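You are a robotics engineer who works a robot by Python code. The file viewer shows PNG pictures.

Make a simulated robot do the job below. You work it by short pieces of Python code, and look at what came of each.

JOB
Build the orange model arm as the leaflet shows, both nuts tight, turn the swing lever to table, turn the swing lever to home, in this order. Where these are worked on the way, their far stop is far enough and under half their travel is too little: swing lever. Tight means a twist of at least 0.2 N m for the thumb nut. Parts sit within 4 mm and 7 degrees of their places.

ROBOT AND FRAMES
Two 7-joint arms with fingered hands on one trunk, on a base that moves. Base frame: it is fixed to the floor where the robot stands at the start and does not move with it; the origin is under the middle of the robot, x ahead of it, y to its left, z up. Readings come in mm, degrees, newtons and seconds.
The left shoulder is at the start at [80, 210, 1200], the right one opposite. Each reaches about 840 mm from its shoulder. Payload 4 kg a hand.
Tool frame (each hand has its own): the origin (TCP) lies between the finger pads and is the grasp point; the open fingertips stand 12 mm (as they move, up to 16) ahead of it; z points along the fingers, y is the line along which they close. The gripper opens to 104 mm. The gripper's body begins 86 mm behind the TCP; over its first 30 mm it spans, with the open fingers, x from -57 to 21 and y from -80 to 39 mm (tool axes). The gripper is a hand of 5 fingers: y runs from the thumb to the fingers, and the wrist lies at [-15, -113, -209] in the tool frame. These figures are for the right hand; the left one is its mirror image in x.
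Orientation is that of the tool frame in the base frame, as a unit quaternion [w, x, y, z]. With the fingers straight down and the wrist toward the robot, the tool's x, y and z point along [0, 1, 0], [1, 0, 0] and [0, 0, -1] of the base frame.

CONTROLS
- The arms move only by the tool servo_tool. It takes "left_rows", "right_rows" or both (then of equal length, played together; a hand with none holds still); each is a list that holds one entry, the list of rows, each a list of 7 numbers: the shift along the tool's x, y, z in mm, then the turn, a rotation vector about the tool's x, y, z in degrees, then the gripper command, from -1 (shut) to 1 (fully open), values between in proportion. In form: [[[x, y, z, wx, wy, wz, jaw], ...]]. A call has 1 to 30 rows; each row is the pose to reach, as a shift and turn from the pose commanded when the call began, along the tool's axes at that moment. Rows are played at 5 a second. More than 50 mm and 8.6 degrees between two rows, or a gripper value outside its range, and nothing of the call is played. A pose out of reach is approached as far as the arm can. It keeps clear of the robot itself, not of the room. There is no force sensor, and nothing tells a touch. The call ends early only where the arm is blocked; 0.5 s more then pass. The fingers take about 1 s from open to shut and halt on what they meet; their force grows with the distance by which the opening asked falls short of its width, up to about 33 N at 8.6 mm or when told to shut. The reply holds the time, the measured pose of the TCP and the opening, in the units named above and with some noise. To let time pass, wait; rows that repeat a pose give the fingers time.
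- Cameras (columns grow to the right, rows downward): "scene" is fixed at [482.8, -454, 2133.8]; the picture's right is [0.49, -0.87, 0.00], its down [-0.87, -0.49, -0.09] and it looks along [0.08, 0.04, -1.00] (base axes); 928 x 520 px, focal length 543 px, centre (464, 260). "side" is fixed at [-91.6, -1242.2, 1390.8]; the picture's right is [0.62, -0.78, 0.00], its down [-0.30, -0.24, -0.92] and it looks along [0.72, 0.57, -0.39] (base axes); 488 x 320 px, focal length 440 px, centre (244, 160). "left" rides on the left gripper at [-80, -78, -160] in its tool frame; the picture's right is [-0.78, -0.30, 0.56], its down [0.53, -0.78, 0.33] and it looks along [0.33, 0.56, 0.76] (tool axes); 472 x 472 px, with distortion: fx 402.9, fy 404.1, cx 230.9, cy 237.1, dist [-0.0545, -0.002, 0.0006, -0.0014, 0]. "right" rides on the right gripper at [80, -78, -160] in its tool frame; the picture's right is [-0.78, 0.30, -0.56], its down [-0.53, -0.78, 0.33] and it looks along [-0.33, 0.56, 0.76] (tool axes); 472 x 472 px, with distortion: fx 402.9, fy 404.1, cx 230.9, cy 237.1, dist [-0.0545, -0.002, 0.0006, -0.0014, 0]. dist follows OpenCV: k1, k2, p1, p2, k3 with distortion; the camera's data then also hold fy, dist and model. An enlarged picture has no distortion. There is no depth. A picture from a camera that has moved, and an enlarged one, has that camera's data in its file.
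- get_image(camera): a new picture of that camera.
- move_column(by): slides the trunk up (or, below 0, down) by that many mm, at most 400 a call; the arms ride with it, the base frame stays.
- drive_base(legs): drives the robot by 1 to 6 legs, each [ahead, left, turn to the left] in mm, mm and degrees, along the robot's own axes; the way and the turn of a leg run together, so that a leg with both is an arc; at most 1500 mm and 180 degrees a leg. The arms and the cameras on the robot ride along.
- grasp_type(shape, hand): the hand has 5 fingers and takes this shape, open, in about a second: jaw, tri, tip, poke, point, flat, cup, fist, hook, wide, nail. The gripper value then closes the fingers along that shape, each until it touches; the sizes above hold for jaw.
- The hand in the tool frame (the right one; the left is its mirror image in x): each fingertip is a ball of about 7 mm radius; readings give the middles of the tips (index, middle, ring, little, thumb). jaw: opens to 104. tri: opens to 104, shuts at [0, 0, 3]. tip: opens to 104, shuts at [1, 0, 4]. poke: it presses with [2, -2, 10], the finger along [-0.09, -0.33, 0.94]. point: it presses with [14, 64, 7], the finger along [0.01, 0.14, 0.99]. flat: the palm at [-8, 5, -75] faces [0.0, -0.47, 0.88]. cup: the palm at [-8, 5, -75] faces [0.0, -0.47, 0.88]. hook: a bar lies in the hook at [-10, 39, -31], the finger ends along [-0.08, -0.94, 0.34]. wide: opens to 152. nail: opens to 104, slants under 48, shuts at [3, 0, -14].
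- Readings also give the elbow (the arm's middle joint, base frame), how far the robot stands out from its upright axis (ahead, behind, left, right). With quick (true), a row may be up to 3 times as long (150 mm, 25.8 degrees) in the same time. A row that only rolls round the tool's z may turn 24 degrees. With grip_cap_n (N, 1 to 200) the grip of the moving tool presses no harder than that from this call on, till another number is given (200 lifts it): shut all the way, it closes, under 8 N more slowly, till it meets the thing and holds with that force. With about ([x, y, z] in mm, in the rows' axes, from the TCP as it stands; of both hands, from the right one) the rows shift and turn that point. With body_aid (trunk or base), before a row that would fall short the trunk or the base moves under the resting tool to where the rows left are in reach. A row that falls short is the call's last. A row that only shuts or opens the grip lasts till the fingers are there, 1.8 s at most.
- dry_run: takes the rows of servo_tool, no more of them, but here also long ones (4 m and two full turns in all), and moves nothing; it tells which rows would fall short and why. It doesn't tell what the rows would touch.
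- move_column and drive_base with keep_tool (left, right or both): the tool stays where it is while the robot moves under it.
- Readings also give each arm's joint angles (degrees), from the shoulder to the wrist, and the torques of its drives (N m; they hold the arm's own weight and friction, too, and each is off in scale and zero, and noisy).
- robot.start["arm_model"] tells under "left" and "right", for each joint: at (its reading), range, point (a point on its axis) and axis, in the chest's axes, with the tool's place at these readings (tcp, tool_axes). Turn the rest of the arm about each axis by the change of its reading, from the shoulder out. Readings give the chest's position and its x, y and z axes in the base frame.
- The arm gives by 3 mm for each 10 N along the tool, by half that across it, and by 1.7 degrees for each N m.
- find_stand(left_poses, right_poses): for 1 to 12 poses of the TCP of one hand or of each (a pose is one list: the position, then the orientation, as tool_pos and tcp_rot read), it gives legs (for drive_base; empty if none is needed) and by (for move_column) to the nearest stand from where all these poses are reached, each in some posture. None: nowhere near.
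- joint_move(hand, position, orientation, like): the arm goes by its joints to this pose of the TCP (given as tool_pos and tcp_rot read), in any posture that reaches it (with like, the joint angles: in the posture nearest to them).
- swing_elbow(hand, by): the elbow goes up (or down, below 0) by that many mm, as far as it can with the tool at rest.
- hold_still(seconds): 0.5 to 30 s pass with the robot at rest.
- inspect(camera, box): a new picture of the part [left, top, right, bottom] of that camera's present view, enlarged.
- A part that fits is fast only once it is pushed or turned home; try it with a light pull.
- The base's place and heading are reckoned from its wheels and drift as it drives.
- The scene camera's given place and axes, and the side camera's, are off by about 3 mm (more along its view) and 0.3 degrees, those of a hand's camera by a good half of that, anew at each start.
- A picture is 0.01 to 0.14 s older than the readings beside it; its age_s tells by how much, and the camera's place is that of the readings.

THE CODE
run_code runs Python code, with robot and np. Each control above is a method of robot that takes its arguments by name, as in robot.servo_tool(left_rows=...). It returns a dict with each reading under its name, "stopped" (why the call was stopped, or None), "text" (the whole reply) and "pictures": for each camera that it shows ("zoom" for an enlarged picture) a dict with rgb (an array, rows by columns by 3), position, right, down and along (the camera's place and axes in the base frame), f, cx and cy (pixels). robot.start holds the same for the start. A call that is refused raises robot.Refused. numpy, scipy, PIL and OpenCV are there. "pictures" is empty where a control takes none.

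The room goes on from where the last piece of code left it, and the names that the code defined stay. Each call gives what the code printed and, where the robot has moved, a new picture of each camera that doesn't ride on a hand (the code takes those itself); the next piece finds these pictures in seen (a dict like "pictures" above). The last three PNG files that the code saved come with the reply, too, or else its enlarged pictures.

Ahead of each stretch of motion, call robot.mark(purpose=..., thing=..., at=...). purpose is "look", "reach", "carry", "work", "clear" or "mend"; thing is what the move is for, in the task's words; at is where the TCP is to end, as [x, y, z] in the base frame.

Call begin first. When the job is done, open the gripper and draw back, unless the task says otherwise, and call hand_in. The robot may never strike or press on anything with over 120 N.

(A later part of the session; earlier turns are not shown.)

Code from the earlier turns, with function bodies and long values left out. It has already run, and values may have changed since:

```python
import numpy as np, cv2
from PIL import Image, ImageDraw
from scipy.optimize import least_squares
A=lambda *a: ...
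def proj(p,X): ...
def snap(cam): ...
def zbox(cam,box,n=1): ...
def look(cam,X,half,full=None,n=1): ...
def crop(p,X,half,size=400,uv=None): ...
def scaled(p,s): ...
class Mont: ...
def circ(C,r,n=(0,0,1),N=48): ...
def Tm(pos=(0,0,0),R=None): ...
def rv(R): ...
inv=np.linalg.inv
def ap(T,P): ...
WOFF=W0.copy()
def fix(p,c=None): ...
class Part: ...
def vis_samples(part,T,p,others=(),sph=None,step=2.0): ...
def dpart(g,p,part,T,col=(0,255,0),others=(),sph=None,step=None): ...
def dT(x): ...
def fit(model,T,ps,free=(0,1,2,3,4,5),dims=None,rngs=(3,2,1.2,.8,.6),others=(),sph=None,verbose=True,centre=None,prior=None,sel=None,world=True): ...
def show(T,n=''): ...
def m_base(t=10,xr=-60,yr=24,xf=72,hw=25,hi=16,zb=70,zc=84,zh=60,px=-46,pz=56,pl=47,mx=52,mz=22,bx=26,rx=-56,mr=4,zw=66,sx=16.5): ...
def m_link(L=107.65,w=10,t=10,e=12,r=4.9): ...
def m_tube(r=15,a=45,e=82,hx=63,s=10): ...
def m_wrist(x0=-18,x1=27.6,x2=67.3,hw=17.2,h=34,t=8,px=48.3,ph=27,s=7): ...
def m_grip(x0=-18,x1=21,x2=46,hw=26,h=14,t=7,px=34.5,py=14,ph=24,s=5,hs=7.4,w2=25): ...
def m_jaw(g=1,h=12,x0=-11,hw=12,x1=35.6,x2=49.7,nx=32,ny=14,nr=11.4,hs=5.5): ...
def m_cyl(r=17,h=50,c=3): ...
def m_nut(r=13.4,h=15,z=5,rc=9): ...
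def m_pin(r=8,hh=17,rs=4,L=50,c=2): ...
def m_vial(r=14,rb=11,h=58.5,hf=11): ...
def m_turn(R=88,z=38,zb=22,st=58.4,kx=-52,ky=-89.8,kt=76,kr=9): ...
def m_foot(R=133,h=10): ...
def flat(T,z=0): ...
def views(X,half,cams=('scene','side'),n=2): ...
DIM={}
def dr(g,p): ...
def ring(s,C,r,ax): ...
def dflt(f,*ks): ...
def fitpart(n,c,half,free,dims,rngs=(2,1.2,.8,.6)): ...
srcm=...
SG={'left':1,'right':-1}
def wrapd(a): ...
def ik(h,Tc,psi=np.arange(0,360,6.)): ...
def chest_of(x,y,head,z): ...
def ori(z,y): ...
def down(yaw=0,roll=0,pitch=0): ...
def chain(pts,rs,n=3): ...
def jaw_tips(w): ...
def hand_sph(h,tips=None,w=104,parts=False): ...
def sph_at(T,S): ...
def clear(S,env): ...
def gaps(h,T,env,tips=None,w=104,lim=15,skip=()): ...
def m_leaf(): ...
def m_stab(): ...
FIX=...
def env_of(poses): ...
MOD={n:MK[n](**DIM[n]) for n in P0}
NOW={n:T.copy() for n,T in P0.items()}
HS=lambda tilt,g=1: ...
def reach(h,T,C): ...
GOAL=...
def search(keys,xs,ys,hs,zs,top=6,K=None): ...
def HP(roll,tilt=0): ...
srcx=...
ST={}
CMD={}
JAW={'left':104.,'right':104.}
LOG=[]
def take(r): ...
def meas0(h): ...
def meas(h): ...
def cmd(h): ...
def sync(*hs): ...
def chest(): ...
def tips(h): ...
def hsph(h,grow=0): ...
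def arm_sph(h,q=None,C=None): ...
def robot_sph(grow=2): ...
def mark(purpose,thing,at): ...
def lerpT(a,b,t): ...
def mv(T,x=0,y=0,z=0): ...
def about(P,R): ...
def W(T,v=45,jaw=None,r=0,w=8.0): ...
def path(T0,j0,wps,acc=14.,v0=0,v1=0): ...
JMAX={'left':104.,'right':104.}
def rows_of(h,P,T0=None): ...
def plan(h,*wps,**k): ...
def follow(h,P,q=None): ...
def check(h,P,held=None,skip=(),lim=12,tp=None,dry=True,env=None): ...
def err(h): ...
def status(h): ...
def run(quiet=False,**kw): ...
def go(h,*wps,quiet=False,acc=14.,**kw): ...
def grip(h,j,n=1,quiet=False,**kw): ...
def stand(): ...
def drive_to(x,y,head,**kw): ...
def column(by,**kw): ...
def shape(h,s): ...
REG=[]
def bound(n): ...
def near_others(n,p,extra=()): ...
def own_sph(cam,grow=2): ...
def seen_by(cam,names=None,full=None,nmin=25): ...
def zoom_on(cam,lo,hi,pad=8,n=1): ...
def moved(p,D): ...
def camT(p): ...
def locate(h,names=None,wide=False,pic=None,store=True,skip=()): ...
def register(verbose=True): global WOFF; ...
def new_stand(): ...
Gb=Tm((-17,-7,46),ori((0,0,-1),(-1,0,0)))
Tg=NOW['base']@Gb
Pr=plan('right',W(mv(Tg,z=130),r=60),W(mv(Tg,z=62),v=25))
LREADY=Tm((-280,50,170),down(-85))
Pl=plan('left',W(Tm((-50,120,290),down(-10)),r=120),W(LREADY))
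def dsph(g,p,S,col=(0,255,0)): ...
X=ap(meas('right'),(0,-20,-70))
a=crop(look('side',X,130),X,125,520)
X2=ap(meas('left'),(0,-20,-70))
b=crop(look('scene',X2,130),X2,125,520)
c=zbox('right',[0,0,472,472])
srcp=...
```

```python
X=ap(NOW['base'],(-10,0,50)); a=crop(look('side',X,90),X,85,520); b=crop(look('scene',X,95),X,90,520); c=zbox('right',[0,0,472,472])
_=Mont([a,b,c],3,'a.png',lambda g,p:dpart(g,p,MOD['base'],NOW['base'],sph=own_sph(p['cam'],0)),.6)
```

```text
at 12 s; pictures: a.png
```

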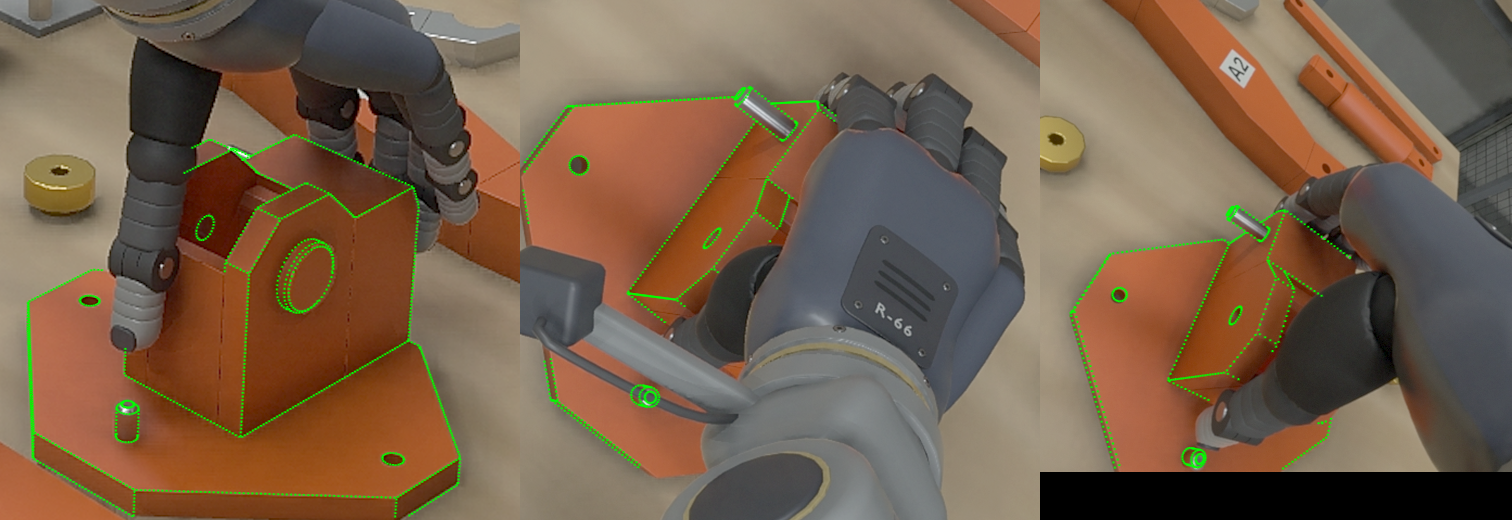

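```python
srch='''
INH={}
def cam_views(n,T,cams,c=None,half=None):
    c0,r=bound(n); c=c0 if c is None else c; out=[]
    for cam in cams:
        full=snap(cam); x,t,cn,ok=vis_samples(MOD[n],T,full,[(MOD[k],NOW[k]) for k in NOW if k!=n]+[FIX['stab']],own_sph(cam),2)
        if ok.sum()<8: continue
        uv=proj(full,ap(T,x[ok])); out.append(zoom_on(cam,uv.min(0),uv.max(0),10 if cam in SG else 4,1))
    return out
def track(n,T,cams=('scene','side','left','right'),free=(0,1,2,3,4,5),rngs=(3,2,1.2,.8,.6),pic=None,size=380,V=None,**k):
    V=V or cam_views(n,T,cams); oth=[(MOD[q],NOW[q]) for q in NOW if q!=n and np.linalg.norm(NOW[q][:3,3]-T[:3,3])<450]+[FIX['stab']]; k.setdefault('centre',bound(n)[0])
    SP={p['cam']:own_sph(p['cam'],1.5) for p in V}
    for p in V: p['sph']=SP[p['cam']]
    print(n,[p['cam'] for p in V],end=' '); T2=fit(MOD[n],T,V,free=free,rngs=rngs,others=oth,**k)
    if pic:
        c,r=bound(n); Mont([crop(p,ap(T2,c),r*1.02,size) if p['cam'] not in SG else scaled(p,size/472) for p in V],4,pic,lambda g,p:dpart(g,p,MOD[n],T2,others=oth,sph=SP[p['cam']]),.7)
    return T2
def diff(T,G,n='',c=(0,0,0)):
    d=ap(T,c)-ap(G,c); a=rv(T[:3,:3]@G[:3,:3].T); print(n,'off',d,'turn',a); return d,a
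'''
open('held.py','w').write(srch); exec(srch)
srcm=srcm.replace("    ok&=~hid_sph(X,eye,sph)","    ok&=~hid_sph(X,eye,p.get('sph') if sph is None else sph)")
open('mod.py','w').write(srcm); exec(srcm)
srcx=srcx.replace("if k not in robot.start and k!='pictures']","if k not in robot.start and k!='pictures' and 'allow a turn' not in k]"); open('move.py','w').write(srcx)
_s=(ST,CMD,JAW,LOG,JMAX); exec(srcx); ST,CMD,JAW,LOG,JMAX=_s
locate('right',skip=('base',)); register()
T=track('base',NOW['base'],('scene','side')); diff(T,NOW['base']); INH['base']=inv(meas('right'))@T
tq0=A(ST['right_joint torques'])
mark('carry','orange base part',GOAL['base']@Gb)
go('right',W(mv(cmd('right'),z=10),v=8),W(mv(cmd('right'),z=60),v=25))
print(A(ST['right_joint torques'])-tq0, ST['right_fingertips'])
T0_=meas('right')@INH['base']; T=track('base',T0_,('scene','side','right'),rngs=(6,4,3,2,1.2,.8,.6),pic='a.png'); diff(T,T0_); show(T)
```

```text
right sees ['tube', 'link', 'A2', 'nut1', 'foot', 'jawR'] n 1433 med 0.11 in 0.84 delta [-0.06  0.72  0.1   0.12  0.08  0.05] sd [0.2  0.54 0.46 0.08 0.08 0.09]
mount L [ 0.69 -1.04  0.68  0.1  -0.18 -0.22] [0.85 0.88 1.08 0.07 0.07 0.08]
mount R [ 1.    0.48  1.42 -0.19  0.14  0.08] [0.89 0.82 1.23 0.07 0.05 0.07]
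world [-1.66 -0.33 -0.47  0.09 -0.    0.13] stand [-0.99 -0.37 -0.08 -0.01  0.   -0.35] shift at turntable [-0.08 -0.02  0.06]
  res left 1 [ 0.15 -0.11  0.6  -0.01 -0.1  -0.02]
  res right 1 [ 0.17 -0.4   0.43 -0.02 -0.    0.  ]
  res left 1 [-0.03 -0.14 -0.6  -0.03 -0.    0.01]
  res right 1 [-0.    0.5  -0.02  0.1   0.07  0.04]
base ['scene', 'side'] fit: n [632, 1064] med 0.16 in 0.83 moved [ 0.04  0.01 -0.06 -0.05  0.07  0.09] sd [0.03 0.05 0.06 0.08 0.06 0.05] 
 off [-0.02 -0.02 -0.06] turn [-0.05  0.07  0.09]
right t 13.4 at [442.44  92.8  105.04] off [-0.82 -0.55 -1.01] [-0.06  0.22  0.38] w 85.8 q [ 74.  34. -61.  83.  43. -65. -21.]
[ 0.42  1.22  1.26  0.68  0.14  0.33 -0.03] [[5.8, 49.2, 4.7], [-10.9, 49.4, 3.8], [-26.8, 49.0, -0.6], [-43.3, 46.1, -13.5], [0.9, -46.5, 3.3]]
base ['scene', 'side', 'right'] fit: n [645, 1064, 528] med 0.18 in 0.74 moved [-1.86  1.01 -2.65 -0.66  0.31 -1.23] sd [0.03 0.05 0.06 0.08 0.05 0.05] 
 off [-1.96  0.53 -2.71] turn [-0.66  0.31 -1.23]
 pos [450.62  76.73  57.91] ypr [-89.23  -0.8   -0.64]
at 13 s; pictures: scene, side, a.png
```

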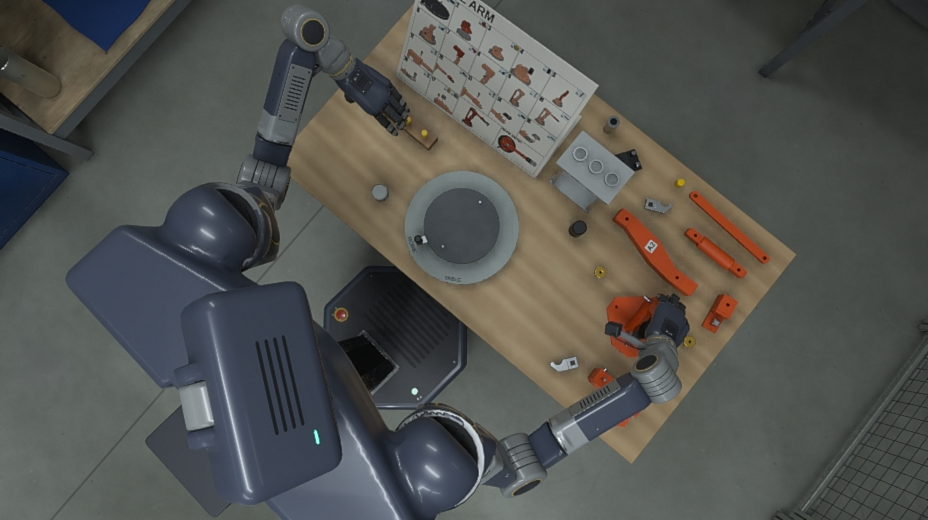

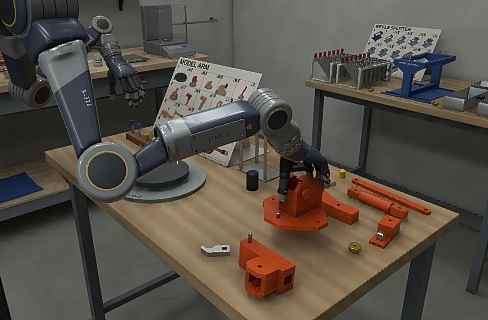

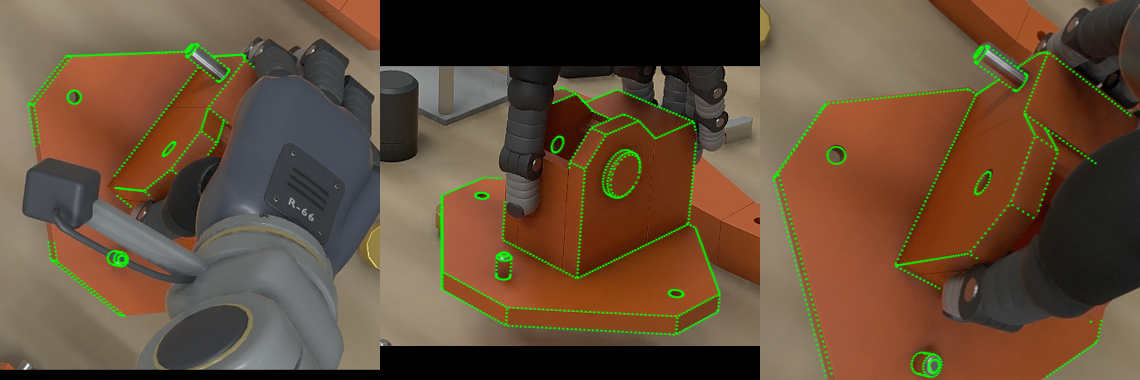

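```python
INH['base']=inv(meas('right'))@T
del NOW['base']
def tool_for(n,G): return G@inv(INH[n])
Th=tool_for('base',mv(GOAL['base'],z=29.5))
P=plan('right',W(lerpT(mv(cmd('right'),z=35),mv(Th,z=35),.2),r=60,v=40),W(mv(Th,z=30),r=25,v=40),W(Th,v=12))
check('right',P,held=('base',INH['base']),dry=False)
run(right=P)
locate('right'); locate('left',names=['foot','gcap','yel1','yel2','blue2','nut1','motor']); register()
T0_=meas('right')@INH['base']; T=track('base',T0_,pic='a.png'); diff(T,T0_,'slip'); diff(T,GOAL['base'],'goal')
```

```text
right 16 rows; margin 32 end q [ 26.  38. -77.  91.  63. -71. -45.] gaps {}
right t 17.6 at [-15.32 -11.98 111.18] off [ 0.19 -3.5  -1.57] [0.05 0.07 0.3 ] w 85.8 q [ 26.  36. -77.  92.  62. -71. -45.]
right sees ['turn', 'gcap', 'blue1', 'blue2', 'foot', 'link', 'nut1', 'A2'] n 872 med 0.12 in 0.89 delta [-0.39 -0.47 -0.44 -0.01  0.28 -0.06] sd [0.26 0.14 0.45 0.12 0.08 0.04]
left sees ['foot', 'gcap', 'motor', 'yel2', 'yel1', 'blue2'] n 1205 med 0.15 in 0.88 delta [ 0.57 -0.69 -0.66 -0.03  0.    0.08] sd [0.2  0.14 0.38 0.13 0.09 0.03]
mount L [ 0.89 -1.06  0.96  0.11 -0.2  -0.25] [0.81 0.63 0.98 0.06 0.06 0.05]
mount R [ 0.98  0.22  1.28 -0.16  0.19  0.09] [0.72 0.54 0.96 0.05 0.04 0.05]
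world [-1.56 -0.61 -0.58  0.06  0.02  0.14] stand [-1.   -0.38 -0.05 -0.01  0.   -0.35] shift at turntable [ 0.1  -0.3  -0.08]
  res left 1 [-0.26  0.01 -0.31  0.   -0.   -0.02]
  res right 1 [ 0.03  0.55 -0.01  0.08  0.06  0.05]
  res right 1 [-0.19 -0.03 -0.56  0.    0.21 -0.05]
  res left 1 [ 0.28 -0.38 -0.42 -0.01 -0.    0.05]
base ['scene', 'side', 'left', 'right'] fit: n [361, 245, 444, 697] med 0.14 in 0.77 moved [-1.09  0.97  1.34 -0.13 -0.26  0.31] sd [0.04 0.04 0.07 0.06 0.08 0.05] 
slip off [-0.89  0.85  1.31] turn [-0.13 -0.26  0.31]
goal off [-0.71 -2.85 29.15] turn [-0.11 -0.17  0.62]
at 18 s; pictures: scene, side, a.png
```

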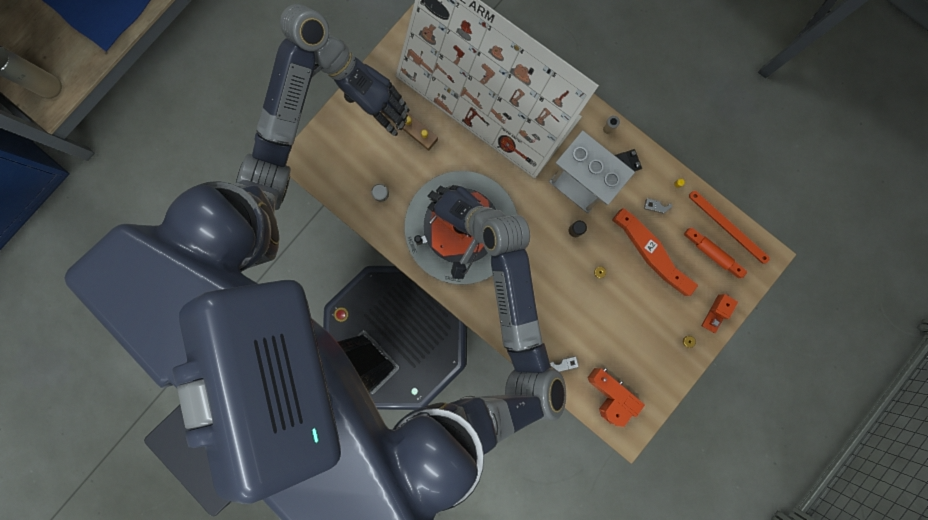

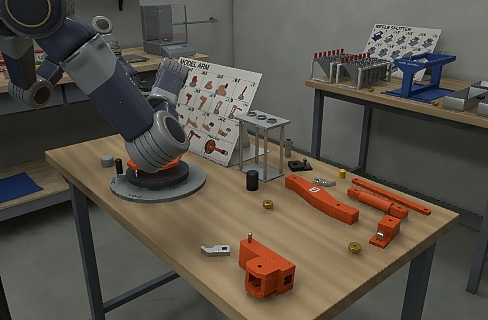

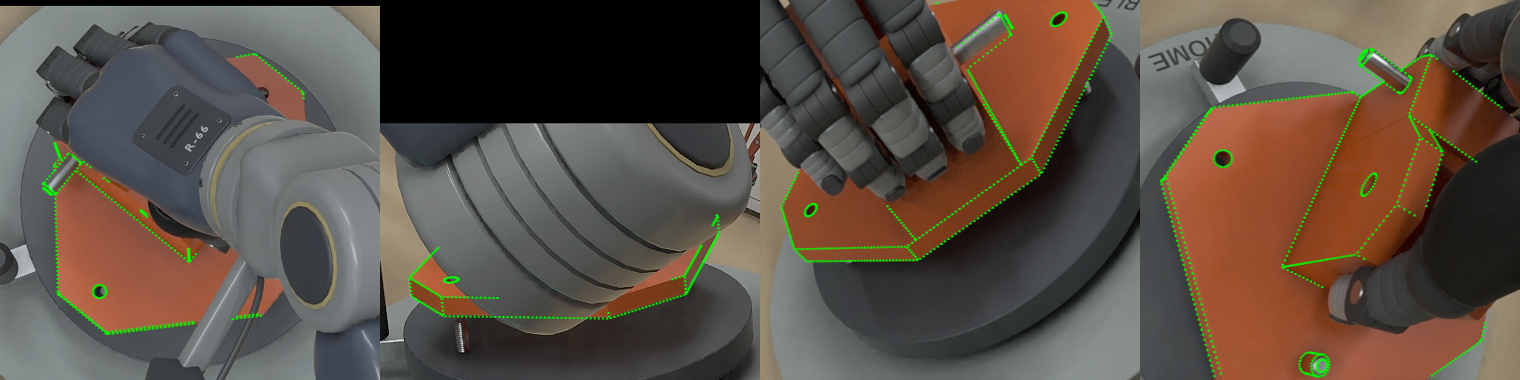

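```python
srch+='''
PAIRS={'left':[],'right':[]}
def resync(h,hard=False):
    """in free air: refine my idea of the commanded pose from all readings since the last reset"""
    if hard: PAIRS[h]=[]; sync(h)
    PAIRS[h].append([CMD[h].copy(),meas0(h)]); L=PAIRS[h][-14:]; c=CMD[h][:3,3].copy(); E=lambda x:Tm(c)@dT(x)@Tm(-c)
    def res(x):
        e=E(x); return np.concatenate([np.r_[((e@a)[:3,3]-b[:3,3])/.7,rv((e@a)[:3,:3]@b[:3,:3].T)/.2] for a,b in L])
    e=E(least_squares(res,np.zeros(6),loss='soft_l1').x); CMD[h]=e@CMD[h]
    for p in PAIRS[h]: p[0]=e@p[0]
def fixto(h,T,G): return G@inv(T)@cmd(h)
'''
open('held.py','w').write(srch); _i=INH; exec(srch); INH=_i
resync('right')
INH['base']=inv(meas('right'))@T
go('right',W(fixto('right',T,mv(GOAL['base'],z=24)),v=4)); resync('right')
T0_=meas('right')@INH['base']; T=track('base',T0_,rngs=(2,1.2,.8,.6)); diff(T,T0_,'slip'); diff(T,GOAL['base'],'goal')
for y in(-66,66): diff(T,GOAL['base'],'hole',(0,y,0))
for cams in(('scene','side'),('left',),('right',)): diff(track('base',T,cams,rngs=(1,.6),free=(0,1,5)),GOAL['base'])
```

```text
right t 18.5 at [-14.23  -8.74 107.92] off [0.24 0.62 1.93] [-0.22 -0.29 -0.07] w 85.8 q [ 26.  36. -77.  92.  61. -71. -45.]
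base ['scene', 'side', 'left', 'right'] fit: n [394, 283, 498, 712] med 0.25 in 0.61 moved [ 0.6  -0.77 -0.99 -0.03  0.01  0.22] sd [0.05 0.04 0.08 0.06 0.1  0.06] 
slip off [ 0.59 -0.81 -0.99] turn [-0.03  0.01  0.22]
goal off [ 1.08 -0.39 24.98] turn [-0.24 -0.28  0.15]
hole off [ 1.25 -0.39 25.26] turn [-0.24 -0.28  0.15]
hole off [ 0.9  -0.39 24.7 ] turn [-0.24 -0.28  0.15]
base ['scene', 'side'] fit: n [375, 280] med 0.17 in 0.68 moved [-0.04  0.12  0.07] sd [0.08 0.05 0.09] 
 off [ 1.03 -0.27 24.98] turn [-0.24 -0.28  0.22]
base ['left'] fit: n [498] med 0.20 in 0.78 moved [-0.06  0.19 -0.18] sd [0.09 0.09 0.1 ] 
 off [ 1.01 -0.18 24.98] turn [-0.24 -0.28 -0.02]
base ['right'] fit: n [709] med 0.07 in 0.86 moved [ 0.25 -0.52  0.  ] sd [0.04 0.04 0.06] 
 off [ 1.33 -0.9  24.98] turn [-0.24 -0.28  0.16]
at 19 s; pictures: scene, side, 459_zoom.png, 461_zoom.png, 463_zoom.png
```

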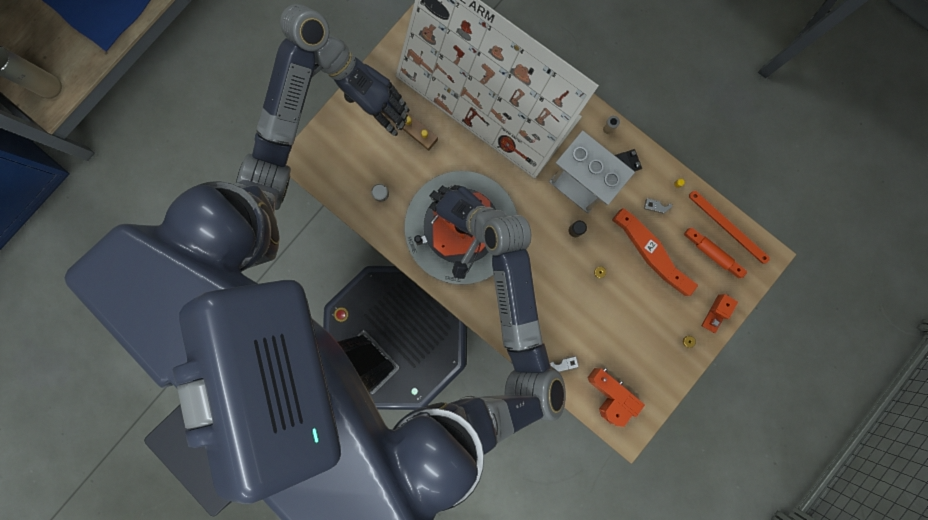

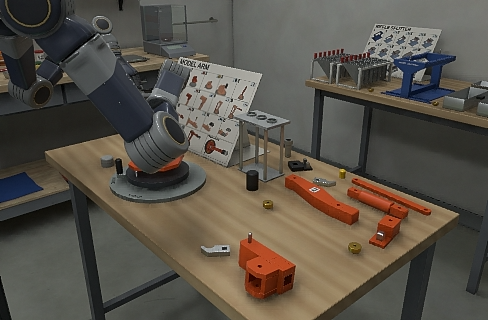

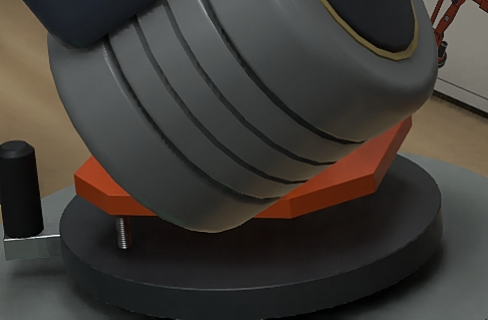

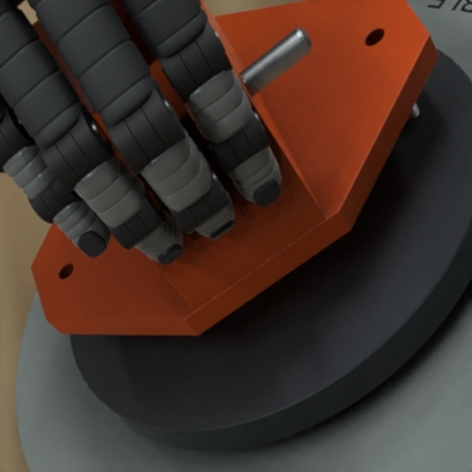

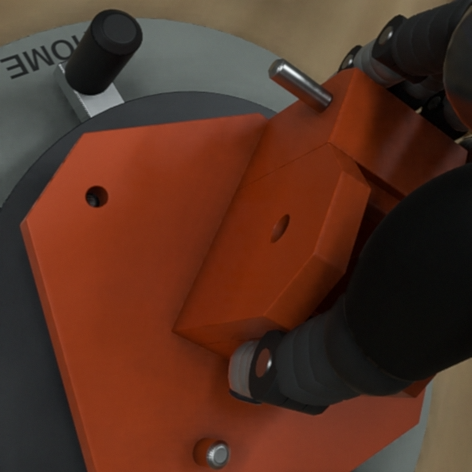

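```python
def nopic(): Image.fromarray(np.zeros((8,8,3),np.uint8)).save('n.png')
Tb=T.copy(); Tb[:3,3]=(1.05,-.35,36+25)
INH['base']=inv(meas('right'))@T
c0=fixto('right',Tb,mv(GOAL['base'],z=23.5))
go('right',W(c0,v=1.5),W(mv(c0,z=-8),v=3))
T0_=meas('right')@INH['base']; T=track('base',T0_,rngs=(2,1.2,.8,.6)); diff(T,T0_,'slip'); diff(T,GOAL['base'],'goal'); nopic()
```

```text
right t 19.8 at [-15.86  -8.72  98.42] off [-0.67  0.14  0.93] [-0.27 -0.07  0.12] w 85.8 q [ 27.  35. -78.  90.  61. -70. -47.]
base ['scene', 'side', 'left', 'right'] fit: n [387, 313, 538, 624] med 0.20 in 0.73 moved [ 0.55  0.63  0.37  0.18  0.07 -0.19] sd [0.05 0.05 0.06 0.07 0.08 0.06] 
slip off [0.49 0.78 0.38] turn [ 0.18  0.07 -0.19]
goal off [-0.35  0.48 15.78] turn [ 0.02  0.14 -0.03]
at 20 s; pictures: scene, side, n.png
```

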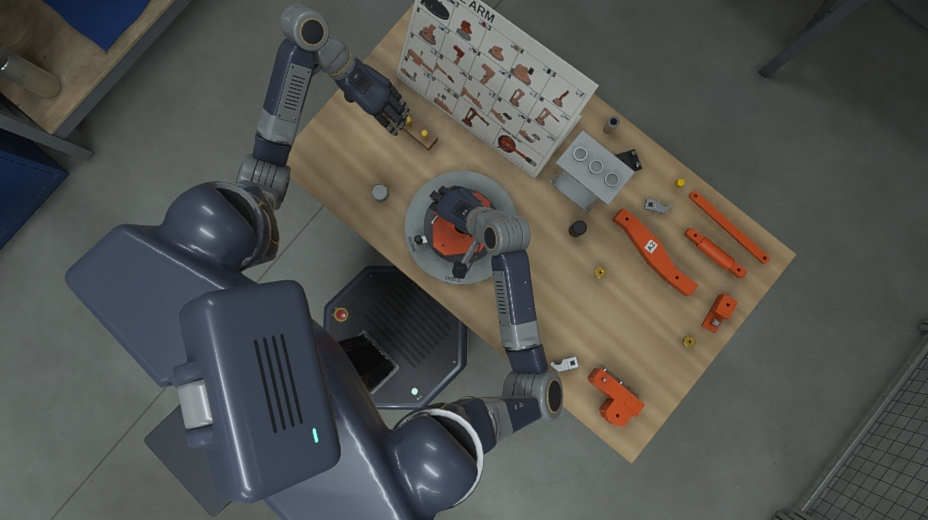

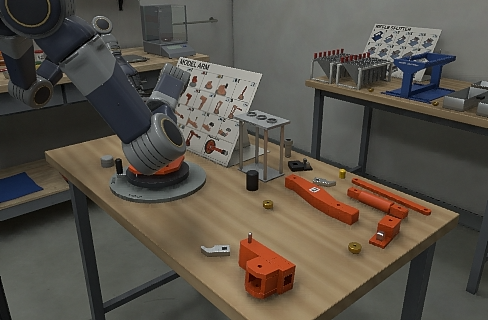

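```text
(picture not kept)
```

```python
mark('work','orange base part',mv(cmd('right'),z=-16))
go('right',W(mv(cmd('right'),x=.2,y=-.3,z=-13),v=6),W(mv(cmd('right'),x=.2,y=-.3,z=-19.5),v=3))
T=track('base',GOAL['base'],rngs=(2,1.2,.8,.6)); diff(T,GOAL['base'],'goal'); print(ST['right_joint torques']); nopic()
```

```text
right t 21.3 at [-16.68  -9.26  82.72] off [-1.69 -0.1   4.73] [0.06 0.07 0.12] w 85.3 q [ 27.  33. -78.  88.  60. -68. -49.]
base ['scene', 'side', 'left', 'right'] fit: n [306, 338, 521, 445] med 0.18 in 0.71 moved [-0.4   0.03  0.06  0.33  0.19  0.15] sd [0.05 0.05 0.06 0.06 0.07 0.06] 
goal off [-0.54  0.26  0.08] turn [0.33 0.19 0.15]
[-0.75, 6.73, 2.69, 3.79, 0.04, 0.15, 0.05]
at 21 s; pictures: scene, side, n.png
```

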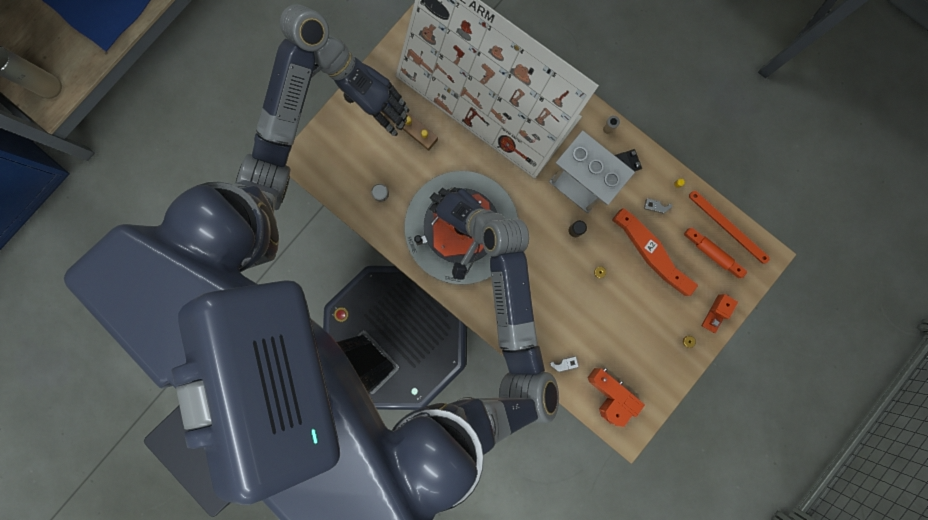

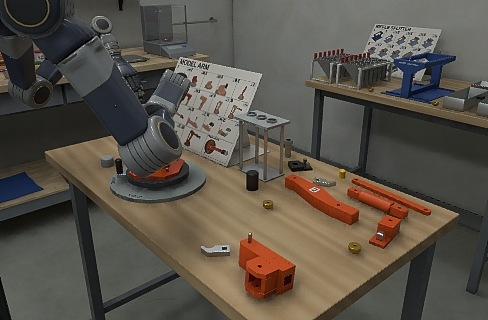

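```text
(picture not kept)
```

```python
NOW['base']=GOAL['base'].copy()
c0=mv(cmd('right'),x=-1,z=4)
mark('clear','orange base part',mv(c0,z=80))
run(True,right=[(c0,70),(c0,104),(c0,104)])
P=plan('right',W(mv(c0,z=85),r=35,v=30),W(Tm((300,115,130),down(55)),v=45))
check('right',P,dry=False)
mark('reach','thumb nut',(318,125,12))
run(right=P); resync('right')
shape('right','tri'); shape('left','tip')
NOW['base']=track('base',NOW['base'],('scene','side','left'),rngs=(1.5,.8,.6)); diff(NOW['base'],GOAL['base'])
locate('right'); register(False)
X=ap(meas('right'),(0,-20,-60)); a=crop(look('side',X,130),X,110,520); X2=ap(meas('left'),(0,-20,-60)); b=crop(look('side',X2,130),X2,110,520)
_=Mont([a,zbox('right',[0,0,472,472]),zbox('left',[0,0,472,472])],3,'a.png',lambda g,p,i:dsph(g,p,[hsph('right'),own_sph('right',0),own_sph('left',0)][i]),.6)
```

```text
right 13 rows; margin 34 end q [ 54.  44. -59.  75.  68. -79. -58.] gaps {'base/th': (6.0, 0)}
right t 30.6 at [297.06 117.75 129.18] off [-2.94  2.75 -0.82] [-0.12  0.3   0.21] w 95.9 q [ 55.  45. -63.  76.  71. -77. -57.]
right tri 96.0 [[8.1, 58.2, 2.4], [-8.7, 59.6, 4.0], [-24.9, -7.9, -50.8], [-35.4, -8.6, -55.9], [1.0, -59.0, 2.0]]
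left tip 97.4 [[0.2, 58.0, 2.1], [9.0, -3.9, -44.3], [24.7, -7.5, -52.5], [36.1, -9.1, -55.5], [-0.1, -59.1, 1.8]]
base ['scene', 'side', 'left'] fit: n [1002, 99, 835] med 0.16 in 0.79 moved [ 0.19  0.36 -1.59  0.1  -0.03  0.1 ] sd [0.04 0.03 0.06 0.04 0.06 0.05] 
 off [ 0.21  0.42 -1.59] turn [ 0.1  -0.03  0.1 ]
right sees ['A2', 'motor', 'foot', 'elbow', 'nut1', 'turn', 'vial'] n 823 med 0.14 in 0.86 delta [ 0.06 -1.25  1.04 -0.12 -0.15 -0.08] sd [0.17 0.19 0.27 0.2  0.16 0.08]
at 45 s; pictures: scene, side, a.png
```

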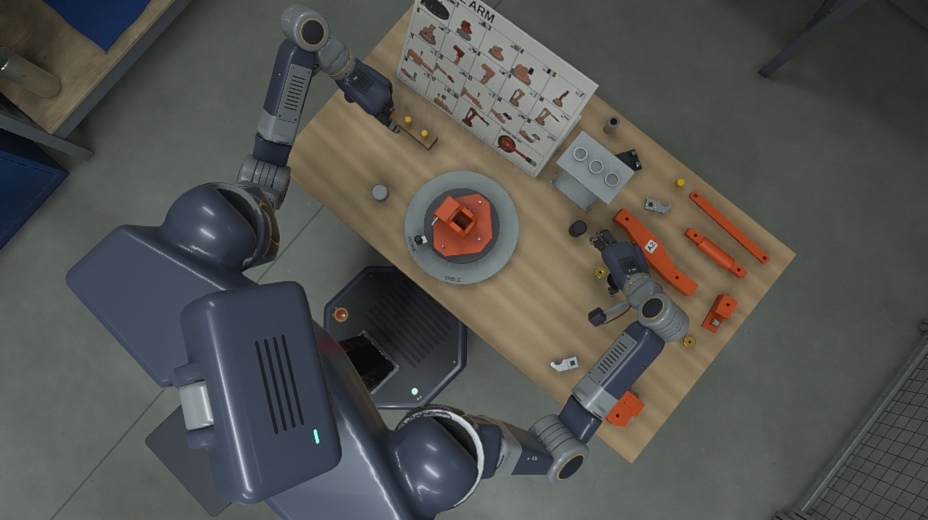

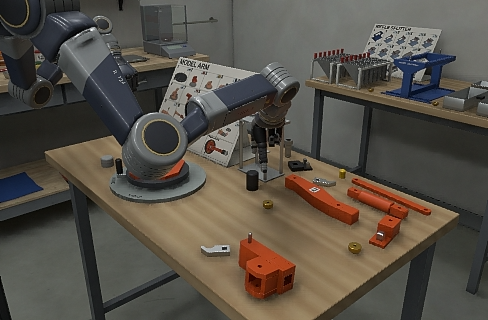

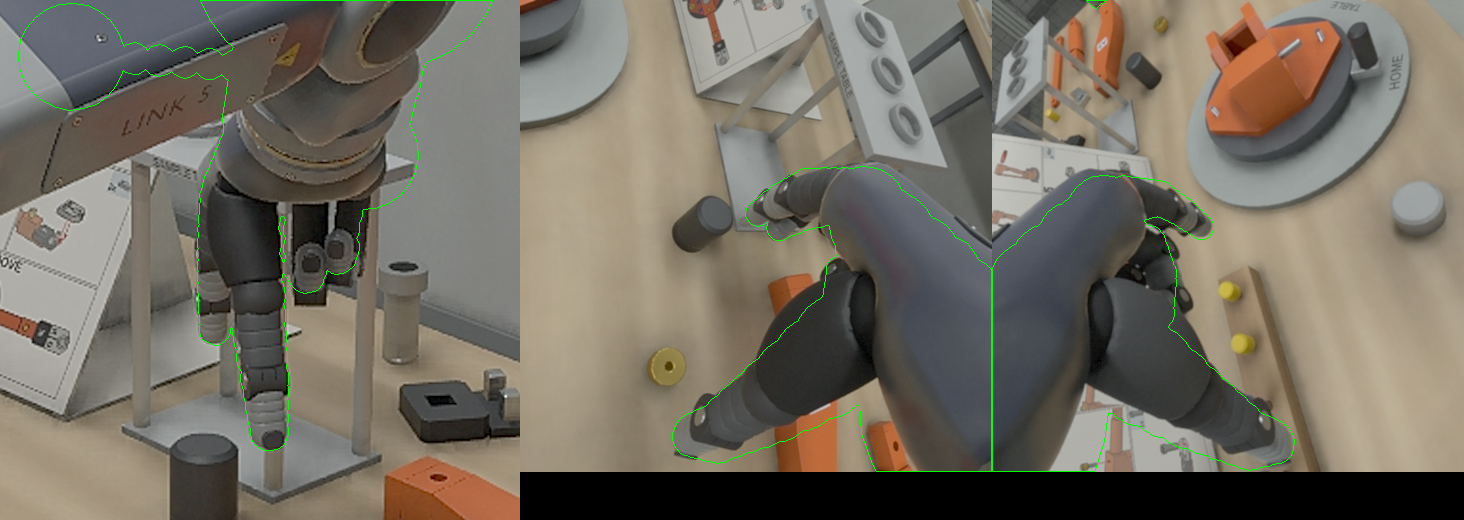

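```python
srch+='''
DCAM={}
_fix0=fix
def fixd(p):
    q=_fix0(p); d=DCAM.get(p['cam'])
    return moved(q,d[1]) if d is not None and np.abs(d[0]-q['raw'][0]).max()<1e-6 and np.allclose(d[2],WOFF) else q
def snap(cam):
    p=dict(robot.get_image(camera=cam)['pictures'][cam]); p['cam']=cam; p['W']=WOFF.copy(); return fixd(p)
def zbox(cam,box,n=1):
    p=dict(robot.inspect(camera=cam,box=[int(round(b)) for b in box])['pictures']['zoom']); p['cam']=cam; p['W']=WOFF.copy(); return fixd(p)
def pin_cam(h,names=None,skip=(),store=True,**k):
    """locate the camera on known parts and use that place for its pictures till the next move"""
    DCAM.pop(h,None); n0=len(REG); D=locate(h,names,skip=skip,store=True,**k)
    if D is None: return
    o=REG[-1]
    if store: register(False)
    else: REG.pop()
    p=snap(h); Cp=camT(p); Dd=Tm(-o['c'])@o['C']@inv(Cp)@Tm(o['c']); e=np.r_[Dd[:3,3],rv(Dd)]
    a=o['c']-o['C'][:3,3]; K=np.array([[0,-a[2],a[1]],[a[2],0,-a[0]],[-a[1],a[0],0]])*np.pi/180; G=np.block([[np.eye(3),-K],[np.zeros((3,3)),np.eye(3)]])
    Pp=G@np.diag([.6**2]*3+[.1**2]*3)@G.T; e=Pp@np.linalg.solve(Pp+o['cov'],e)
    DCAM[h]=(p['raw'][0],Tm(o['c'])@dT(e)@Tm(-o['c']),WOFF.copy()); print('  used',e,'hand shift',ap(DCAM[h][1],meas(h)[:3,3])-meas(h)[:3,3])
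def true(h):
    """the hand's pose, corrected by its camera's fix"""
    d=DCAM.get(h); p=robot.get_image(camera=h)['pictures'][h]
    return d[1]@meas(h) if d is not None and np.abs(d[0]-p['position']).max()<1e-6 else meas(h)
'''
open('held.py','w').write(srch); _i=(INH,PAIRS); exec(srch); INH,PAIRS=_i
NOW['base']=GOAL['base'].copy()
pin_cam('left',skip=('base',))
T=track('base',GOAL['base'],('scene','left'),rngs=(2,1.5,.8,.6),pic='a.png',size=600); diff(T,GOAL['base'])
T2=track('turn',NOW['turn'],('scene','left'),rngs=(2,1.5,.8,.6),pic='b.png',size=600); diff(T2,NOW['turn'])
```

```text
left sees ['turn', 'A2', 'foot', 'link', 'tube', 'gcap', 'jawR', 'motor', 'nut1'] n 3368 med 0.15 in 0.78 delta [ 0.84 -0.12  0.87 -0.09 -0.08  0.01] sd [0.2  0.09 0.16 0.04 0.04 0.02]
  used [ 0.61 -0.08  0.64 -0.04 -0.06  0.01] hand shift [ 0.46 -0.01  0.18]
base ['scene', 'left'] fit: n [1068, 964] med 0.13 in 0.84 moved [ 0.39  0.25 -0.07  0.05  0.15  0.12] sd [0.04 0.03 0.06 0.04 0.05 0.05] 
 off [ 0.27  0.27 -0.05] turn [0.05 0.15 0.12]
turn ['scene', 'left'] fit: n [708, 695] med 0.11 in 0.85 moved [ 0.14 -0.05 -0.51  0.05  0.22 -0.09] sd [0.04 0.04 0.07 0.06 0.07 0.06] 
 off [-0.04 -0.   -0.51] turn [ 0.05  0.22 -0.09]
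at 58 s; pictures: a.png, b.png
```

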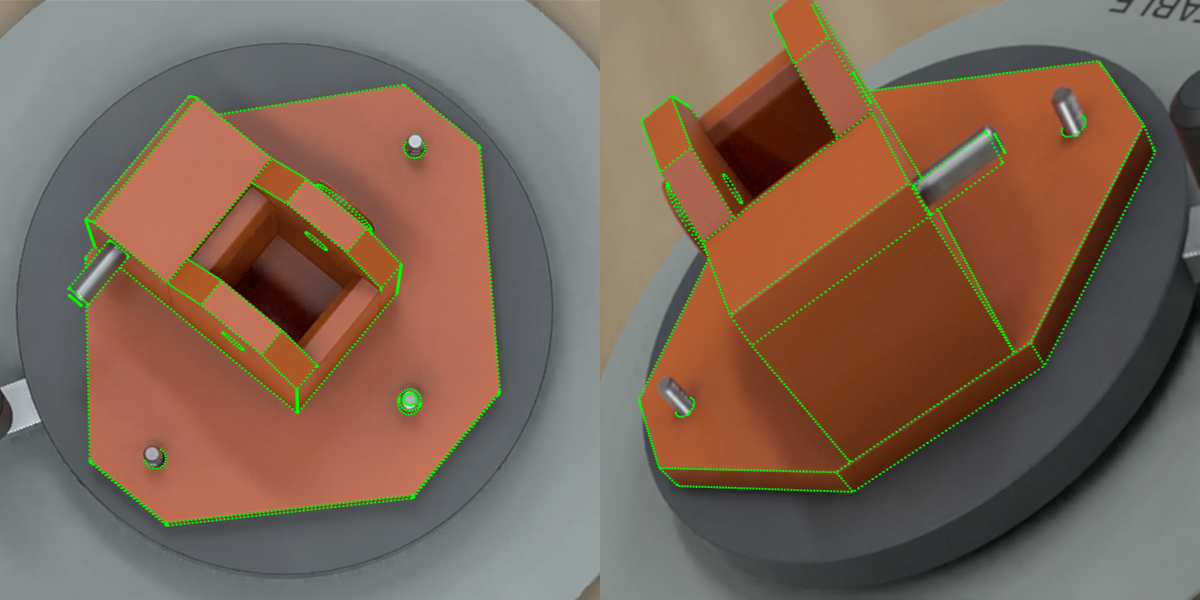

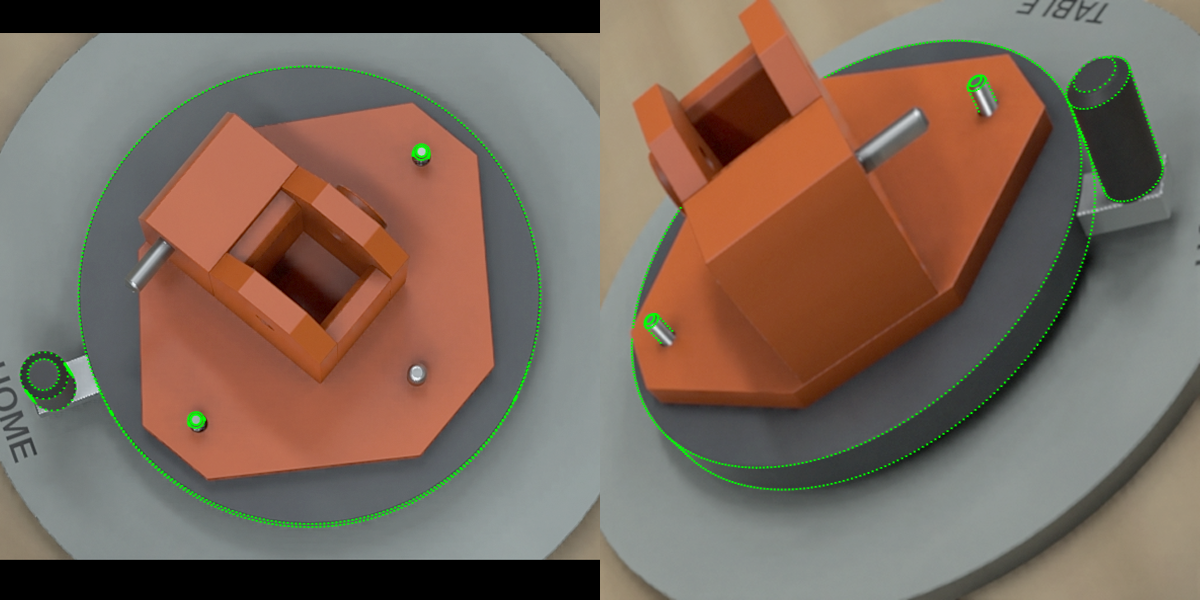

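```python
DIM['base'].update(pz=58,px=-46,zh=59.8); MOD['base']=m_base(**DIM['base']); NOW['base']=mv(GOAL['base'],.2,.2)
def shape_tips(s,w,h='right'):
    t=jaw_tips(w); t[:,2]+=4*np.sin(np.pi*w/104)
    if s=='tri': t[0,0]=8.2; t[1,0]=-8.6; t[2]=(-25,-8,-51); t[3]=(-35.4,-8.6,-56)
    if s=='tip': t[0,0]=0; t[1]=(-9,-4,-44); t[2]=(-25,-8,-52); t[3]=(-36,-9,-56)
    return t*A(-SG[h],1,1)
pin_cam('right')
Tn=Tm(ap(NOW['nut1'],(0,0,0)),down(60))
P=plan('right',W(mv(Tn,z=70),r=20,jaw=50,v=35),W(mv(Tn,z=36),jaw=42,v=20))
check('right',P,tp=lambda j:shape_tips('tri',j),dry=False)
run(right=P); resync('right'); print(ST['right_fingertips'])
pin_cam('right')
_=Mont([zbox('right',[0,100,372,472])],3,'a.png',lambda g,p,i:(dsph(g,p,own_sph('right',0)),dpart(g,p,MOD['nut1'],NOW['nut1'])),.6)
print(ap(true('right'),tips('right')))
```

```text
right sees ['A2', 'motor', 'foot', 'elbow', 'nut1', 'turn', 'vial'] n 822 med 0.14 in 0.86 delta [ 0.   -0.95  0.78 -0.08 -0.15 -0.09] sd [0.18 0.2  0.28 0.19 0.15 0.08]
  used [ 0.04 -0.58  0.41 -0.03 -0.01 -0.01] hand shift [ 0.02 -0.55  0.43]
right 6 rows; margin 38 end q [ 48.  43. -59.  54.  73. -71. -78.] gaps {'nut1/tip': (7.6, 5)}
right t 67.7 at [317.47 124.56  36.61] off [-0.11 -0.25  0.61] [-0.23 -0.05 -0.28] w 41.7 q [ 49.  43. -61.  56.  73. -70. -77.]
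[[9.3, 27.2, 3.7], [-9.3, 26.0, 3.7], [-24.8, -6.8, -56.2], [-36.2, -8.1, -62.3], [0.0, -30.4, 3.0]]
right sees ['grip', 'vial', 'motor', 'nut1', 'elbow', 'jawL', 'foot'] n 723 med 0.10 in 0.89 delta [-0.95 -0.75 -1.43  0.03  0.1  -0.05] sd [0.29 0.33 0.42 0.05 0.14 0.05]
  used [-0.44 -0.63 -0.89 -0.03  0.01 -0.01] hand shift [-0.44 -0.63 -0.9 ]
[[289.05 129.29  31.86]
 [299.48 144.75  31.79]
 [335.58 141.84  91.73]
 [342.46 151.05  97.79]
 [343.47 108.25  32.68]]
at 75 s; pictures: scene, side, a.png
```

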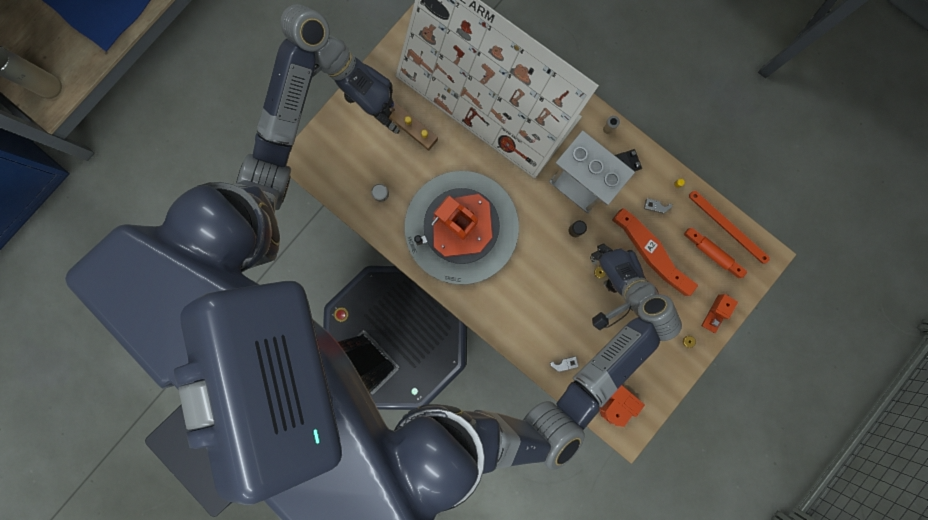

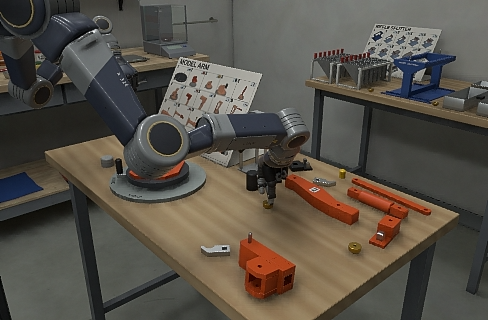

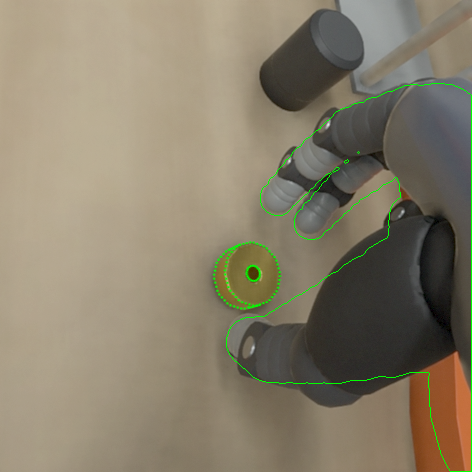

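```python
def shape_tips(s,w,h='right'):
    t=jaw_tips(w)
    if s=='tri': t[0,0]=9; t[1,0]=-9; t[2]=(-25,-8,-53); t[3]=(-36,-8.6,-59)
    if s=='tip': t[0,0]=0; t[1]=(-9,-4,-44); t[2]=(-25,-8,-52); t[3]=(-36,-9,-56)
    return t*A(-SG[h],1,1)
def aim(h,G): return G@inv(true(h))@cmd(h)
go('right',W(aim('right',mv(Tn,z=14.3)),v=12,jaw=38))
grip('right',0,3); print(ST['right_fingertips'])
pin_cam('right',skip=('nut1',))
T=track('nut1',NOW['nut1'],('scene','side','right'),rngs=(2,1.2,.8,.5),pic='a.png',free=(0,1,2,3,4)); diff(T,NOW['nut1']); print(inv(true('right'))@T)
X=ap(meas('right'),(0,-5,-40)); a=crop(look('side',X,80),X,70,520);b=crop(look('scene',X,80),X,70,520)
M=Mont([a,b,scaled(zbox('right',[100,140,400,440]),1.1)],3,'b.png',lambda g,p,i:dsph(g,p,own_sph(p['cam'],0)),.6)
```

```text
right t 77.9 at [317.33 126.02  14.19] off [-0.83  0.64 -0.65] [-0.17  0.13 -0.18] w 37.6 q [ 48.  43. -62.  51.  76. -68. -81.]
right t 80.1 at [317.45 125.94  14.49] off [-0.72  0.56 -0.35] [-0.17  0.13 -0.18] w 15.1 q [ 48.  43. -62.  51.  76. -68. -81.]
[[10.1, 15.2, 4.8], [-9.2, 14.4, 2.5], [-25.0, -7.2, -63.0], [-36.2, -6.8, -68.4], [0.7, -15.6, 2.3]]
right sees ['grip', 'vial', 'motor', 'jawL'] n 715 med 0.12 in 0.87 delta [-0.08  0.27 -1.12  0.01  0.03  0.04] sd [0.59 0.68 0.58 0.13 0.13 0.09]
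  used [ 0.1  -0.01 -0.5  -0.01 -0.01  0.03] hand shift [ 0.15  0.03 -0.46]
nut1 ['scene', 'side', 'right'] fit: n [43, 21, 19] med 0.25 in 0.64 moved [-0.49  1.61  0.44 -0.1  -4.07] sd [0.4  0.36 0.47 1.87 3.1 ] 
 off [0.05 1.6  0.46] turn [-0.1  -4.07 -0.  ]
[[-0.18 -0.98  0.03 -0.48]
 [-0.98  0.18  0.06  0.04]
 [-0.07 -0.02 -1.   13.99]
 [ 0.    0.    0.    1.  ]]
at 90 s; pictures: scene, side, a.png, b.png
```

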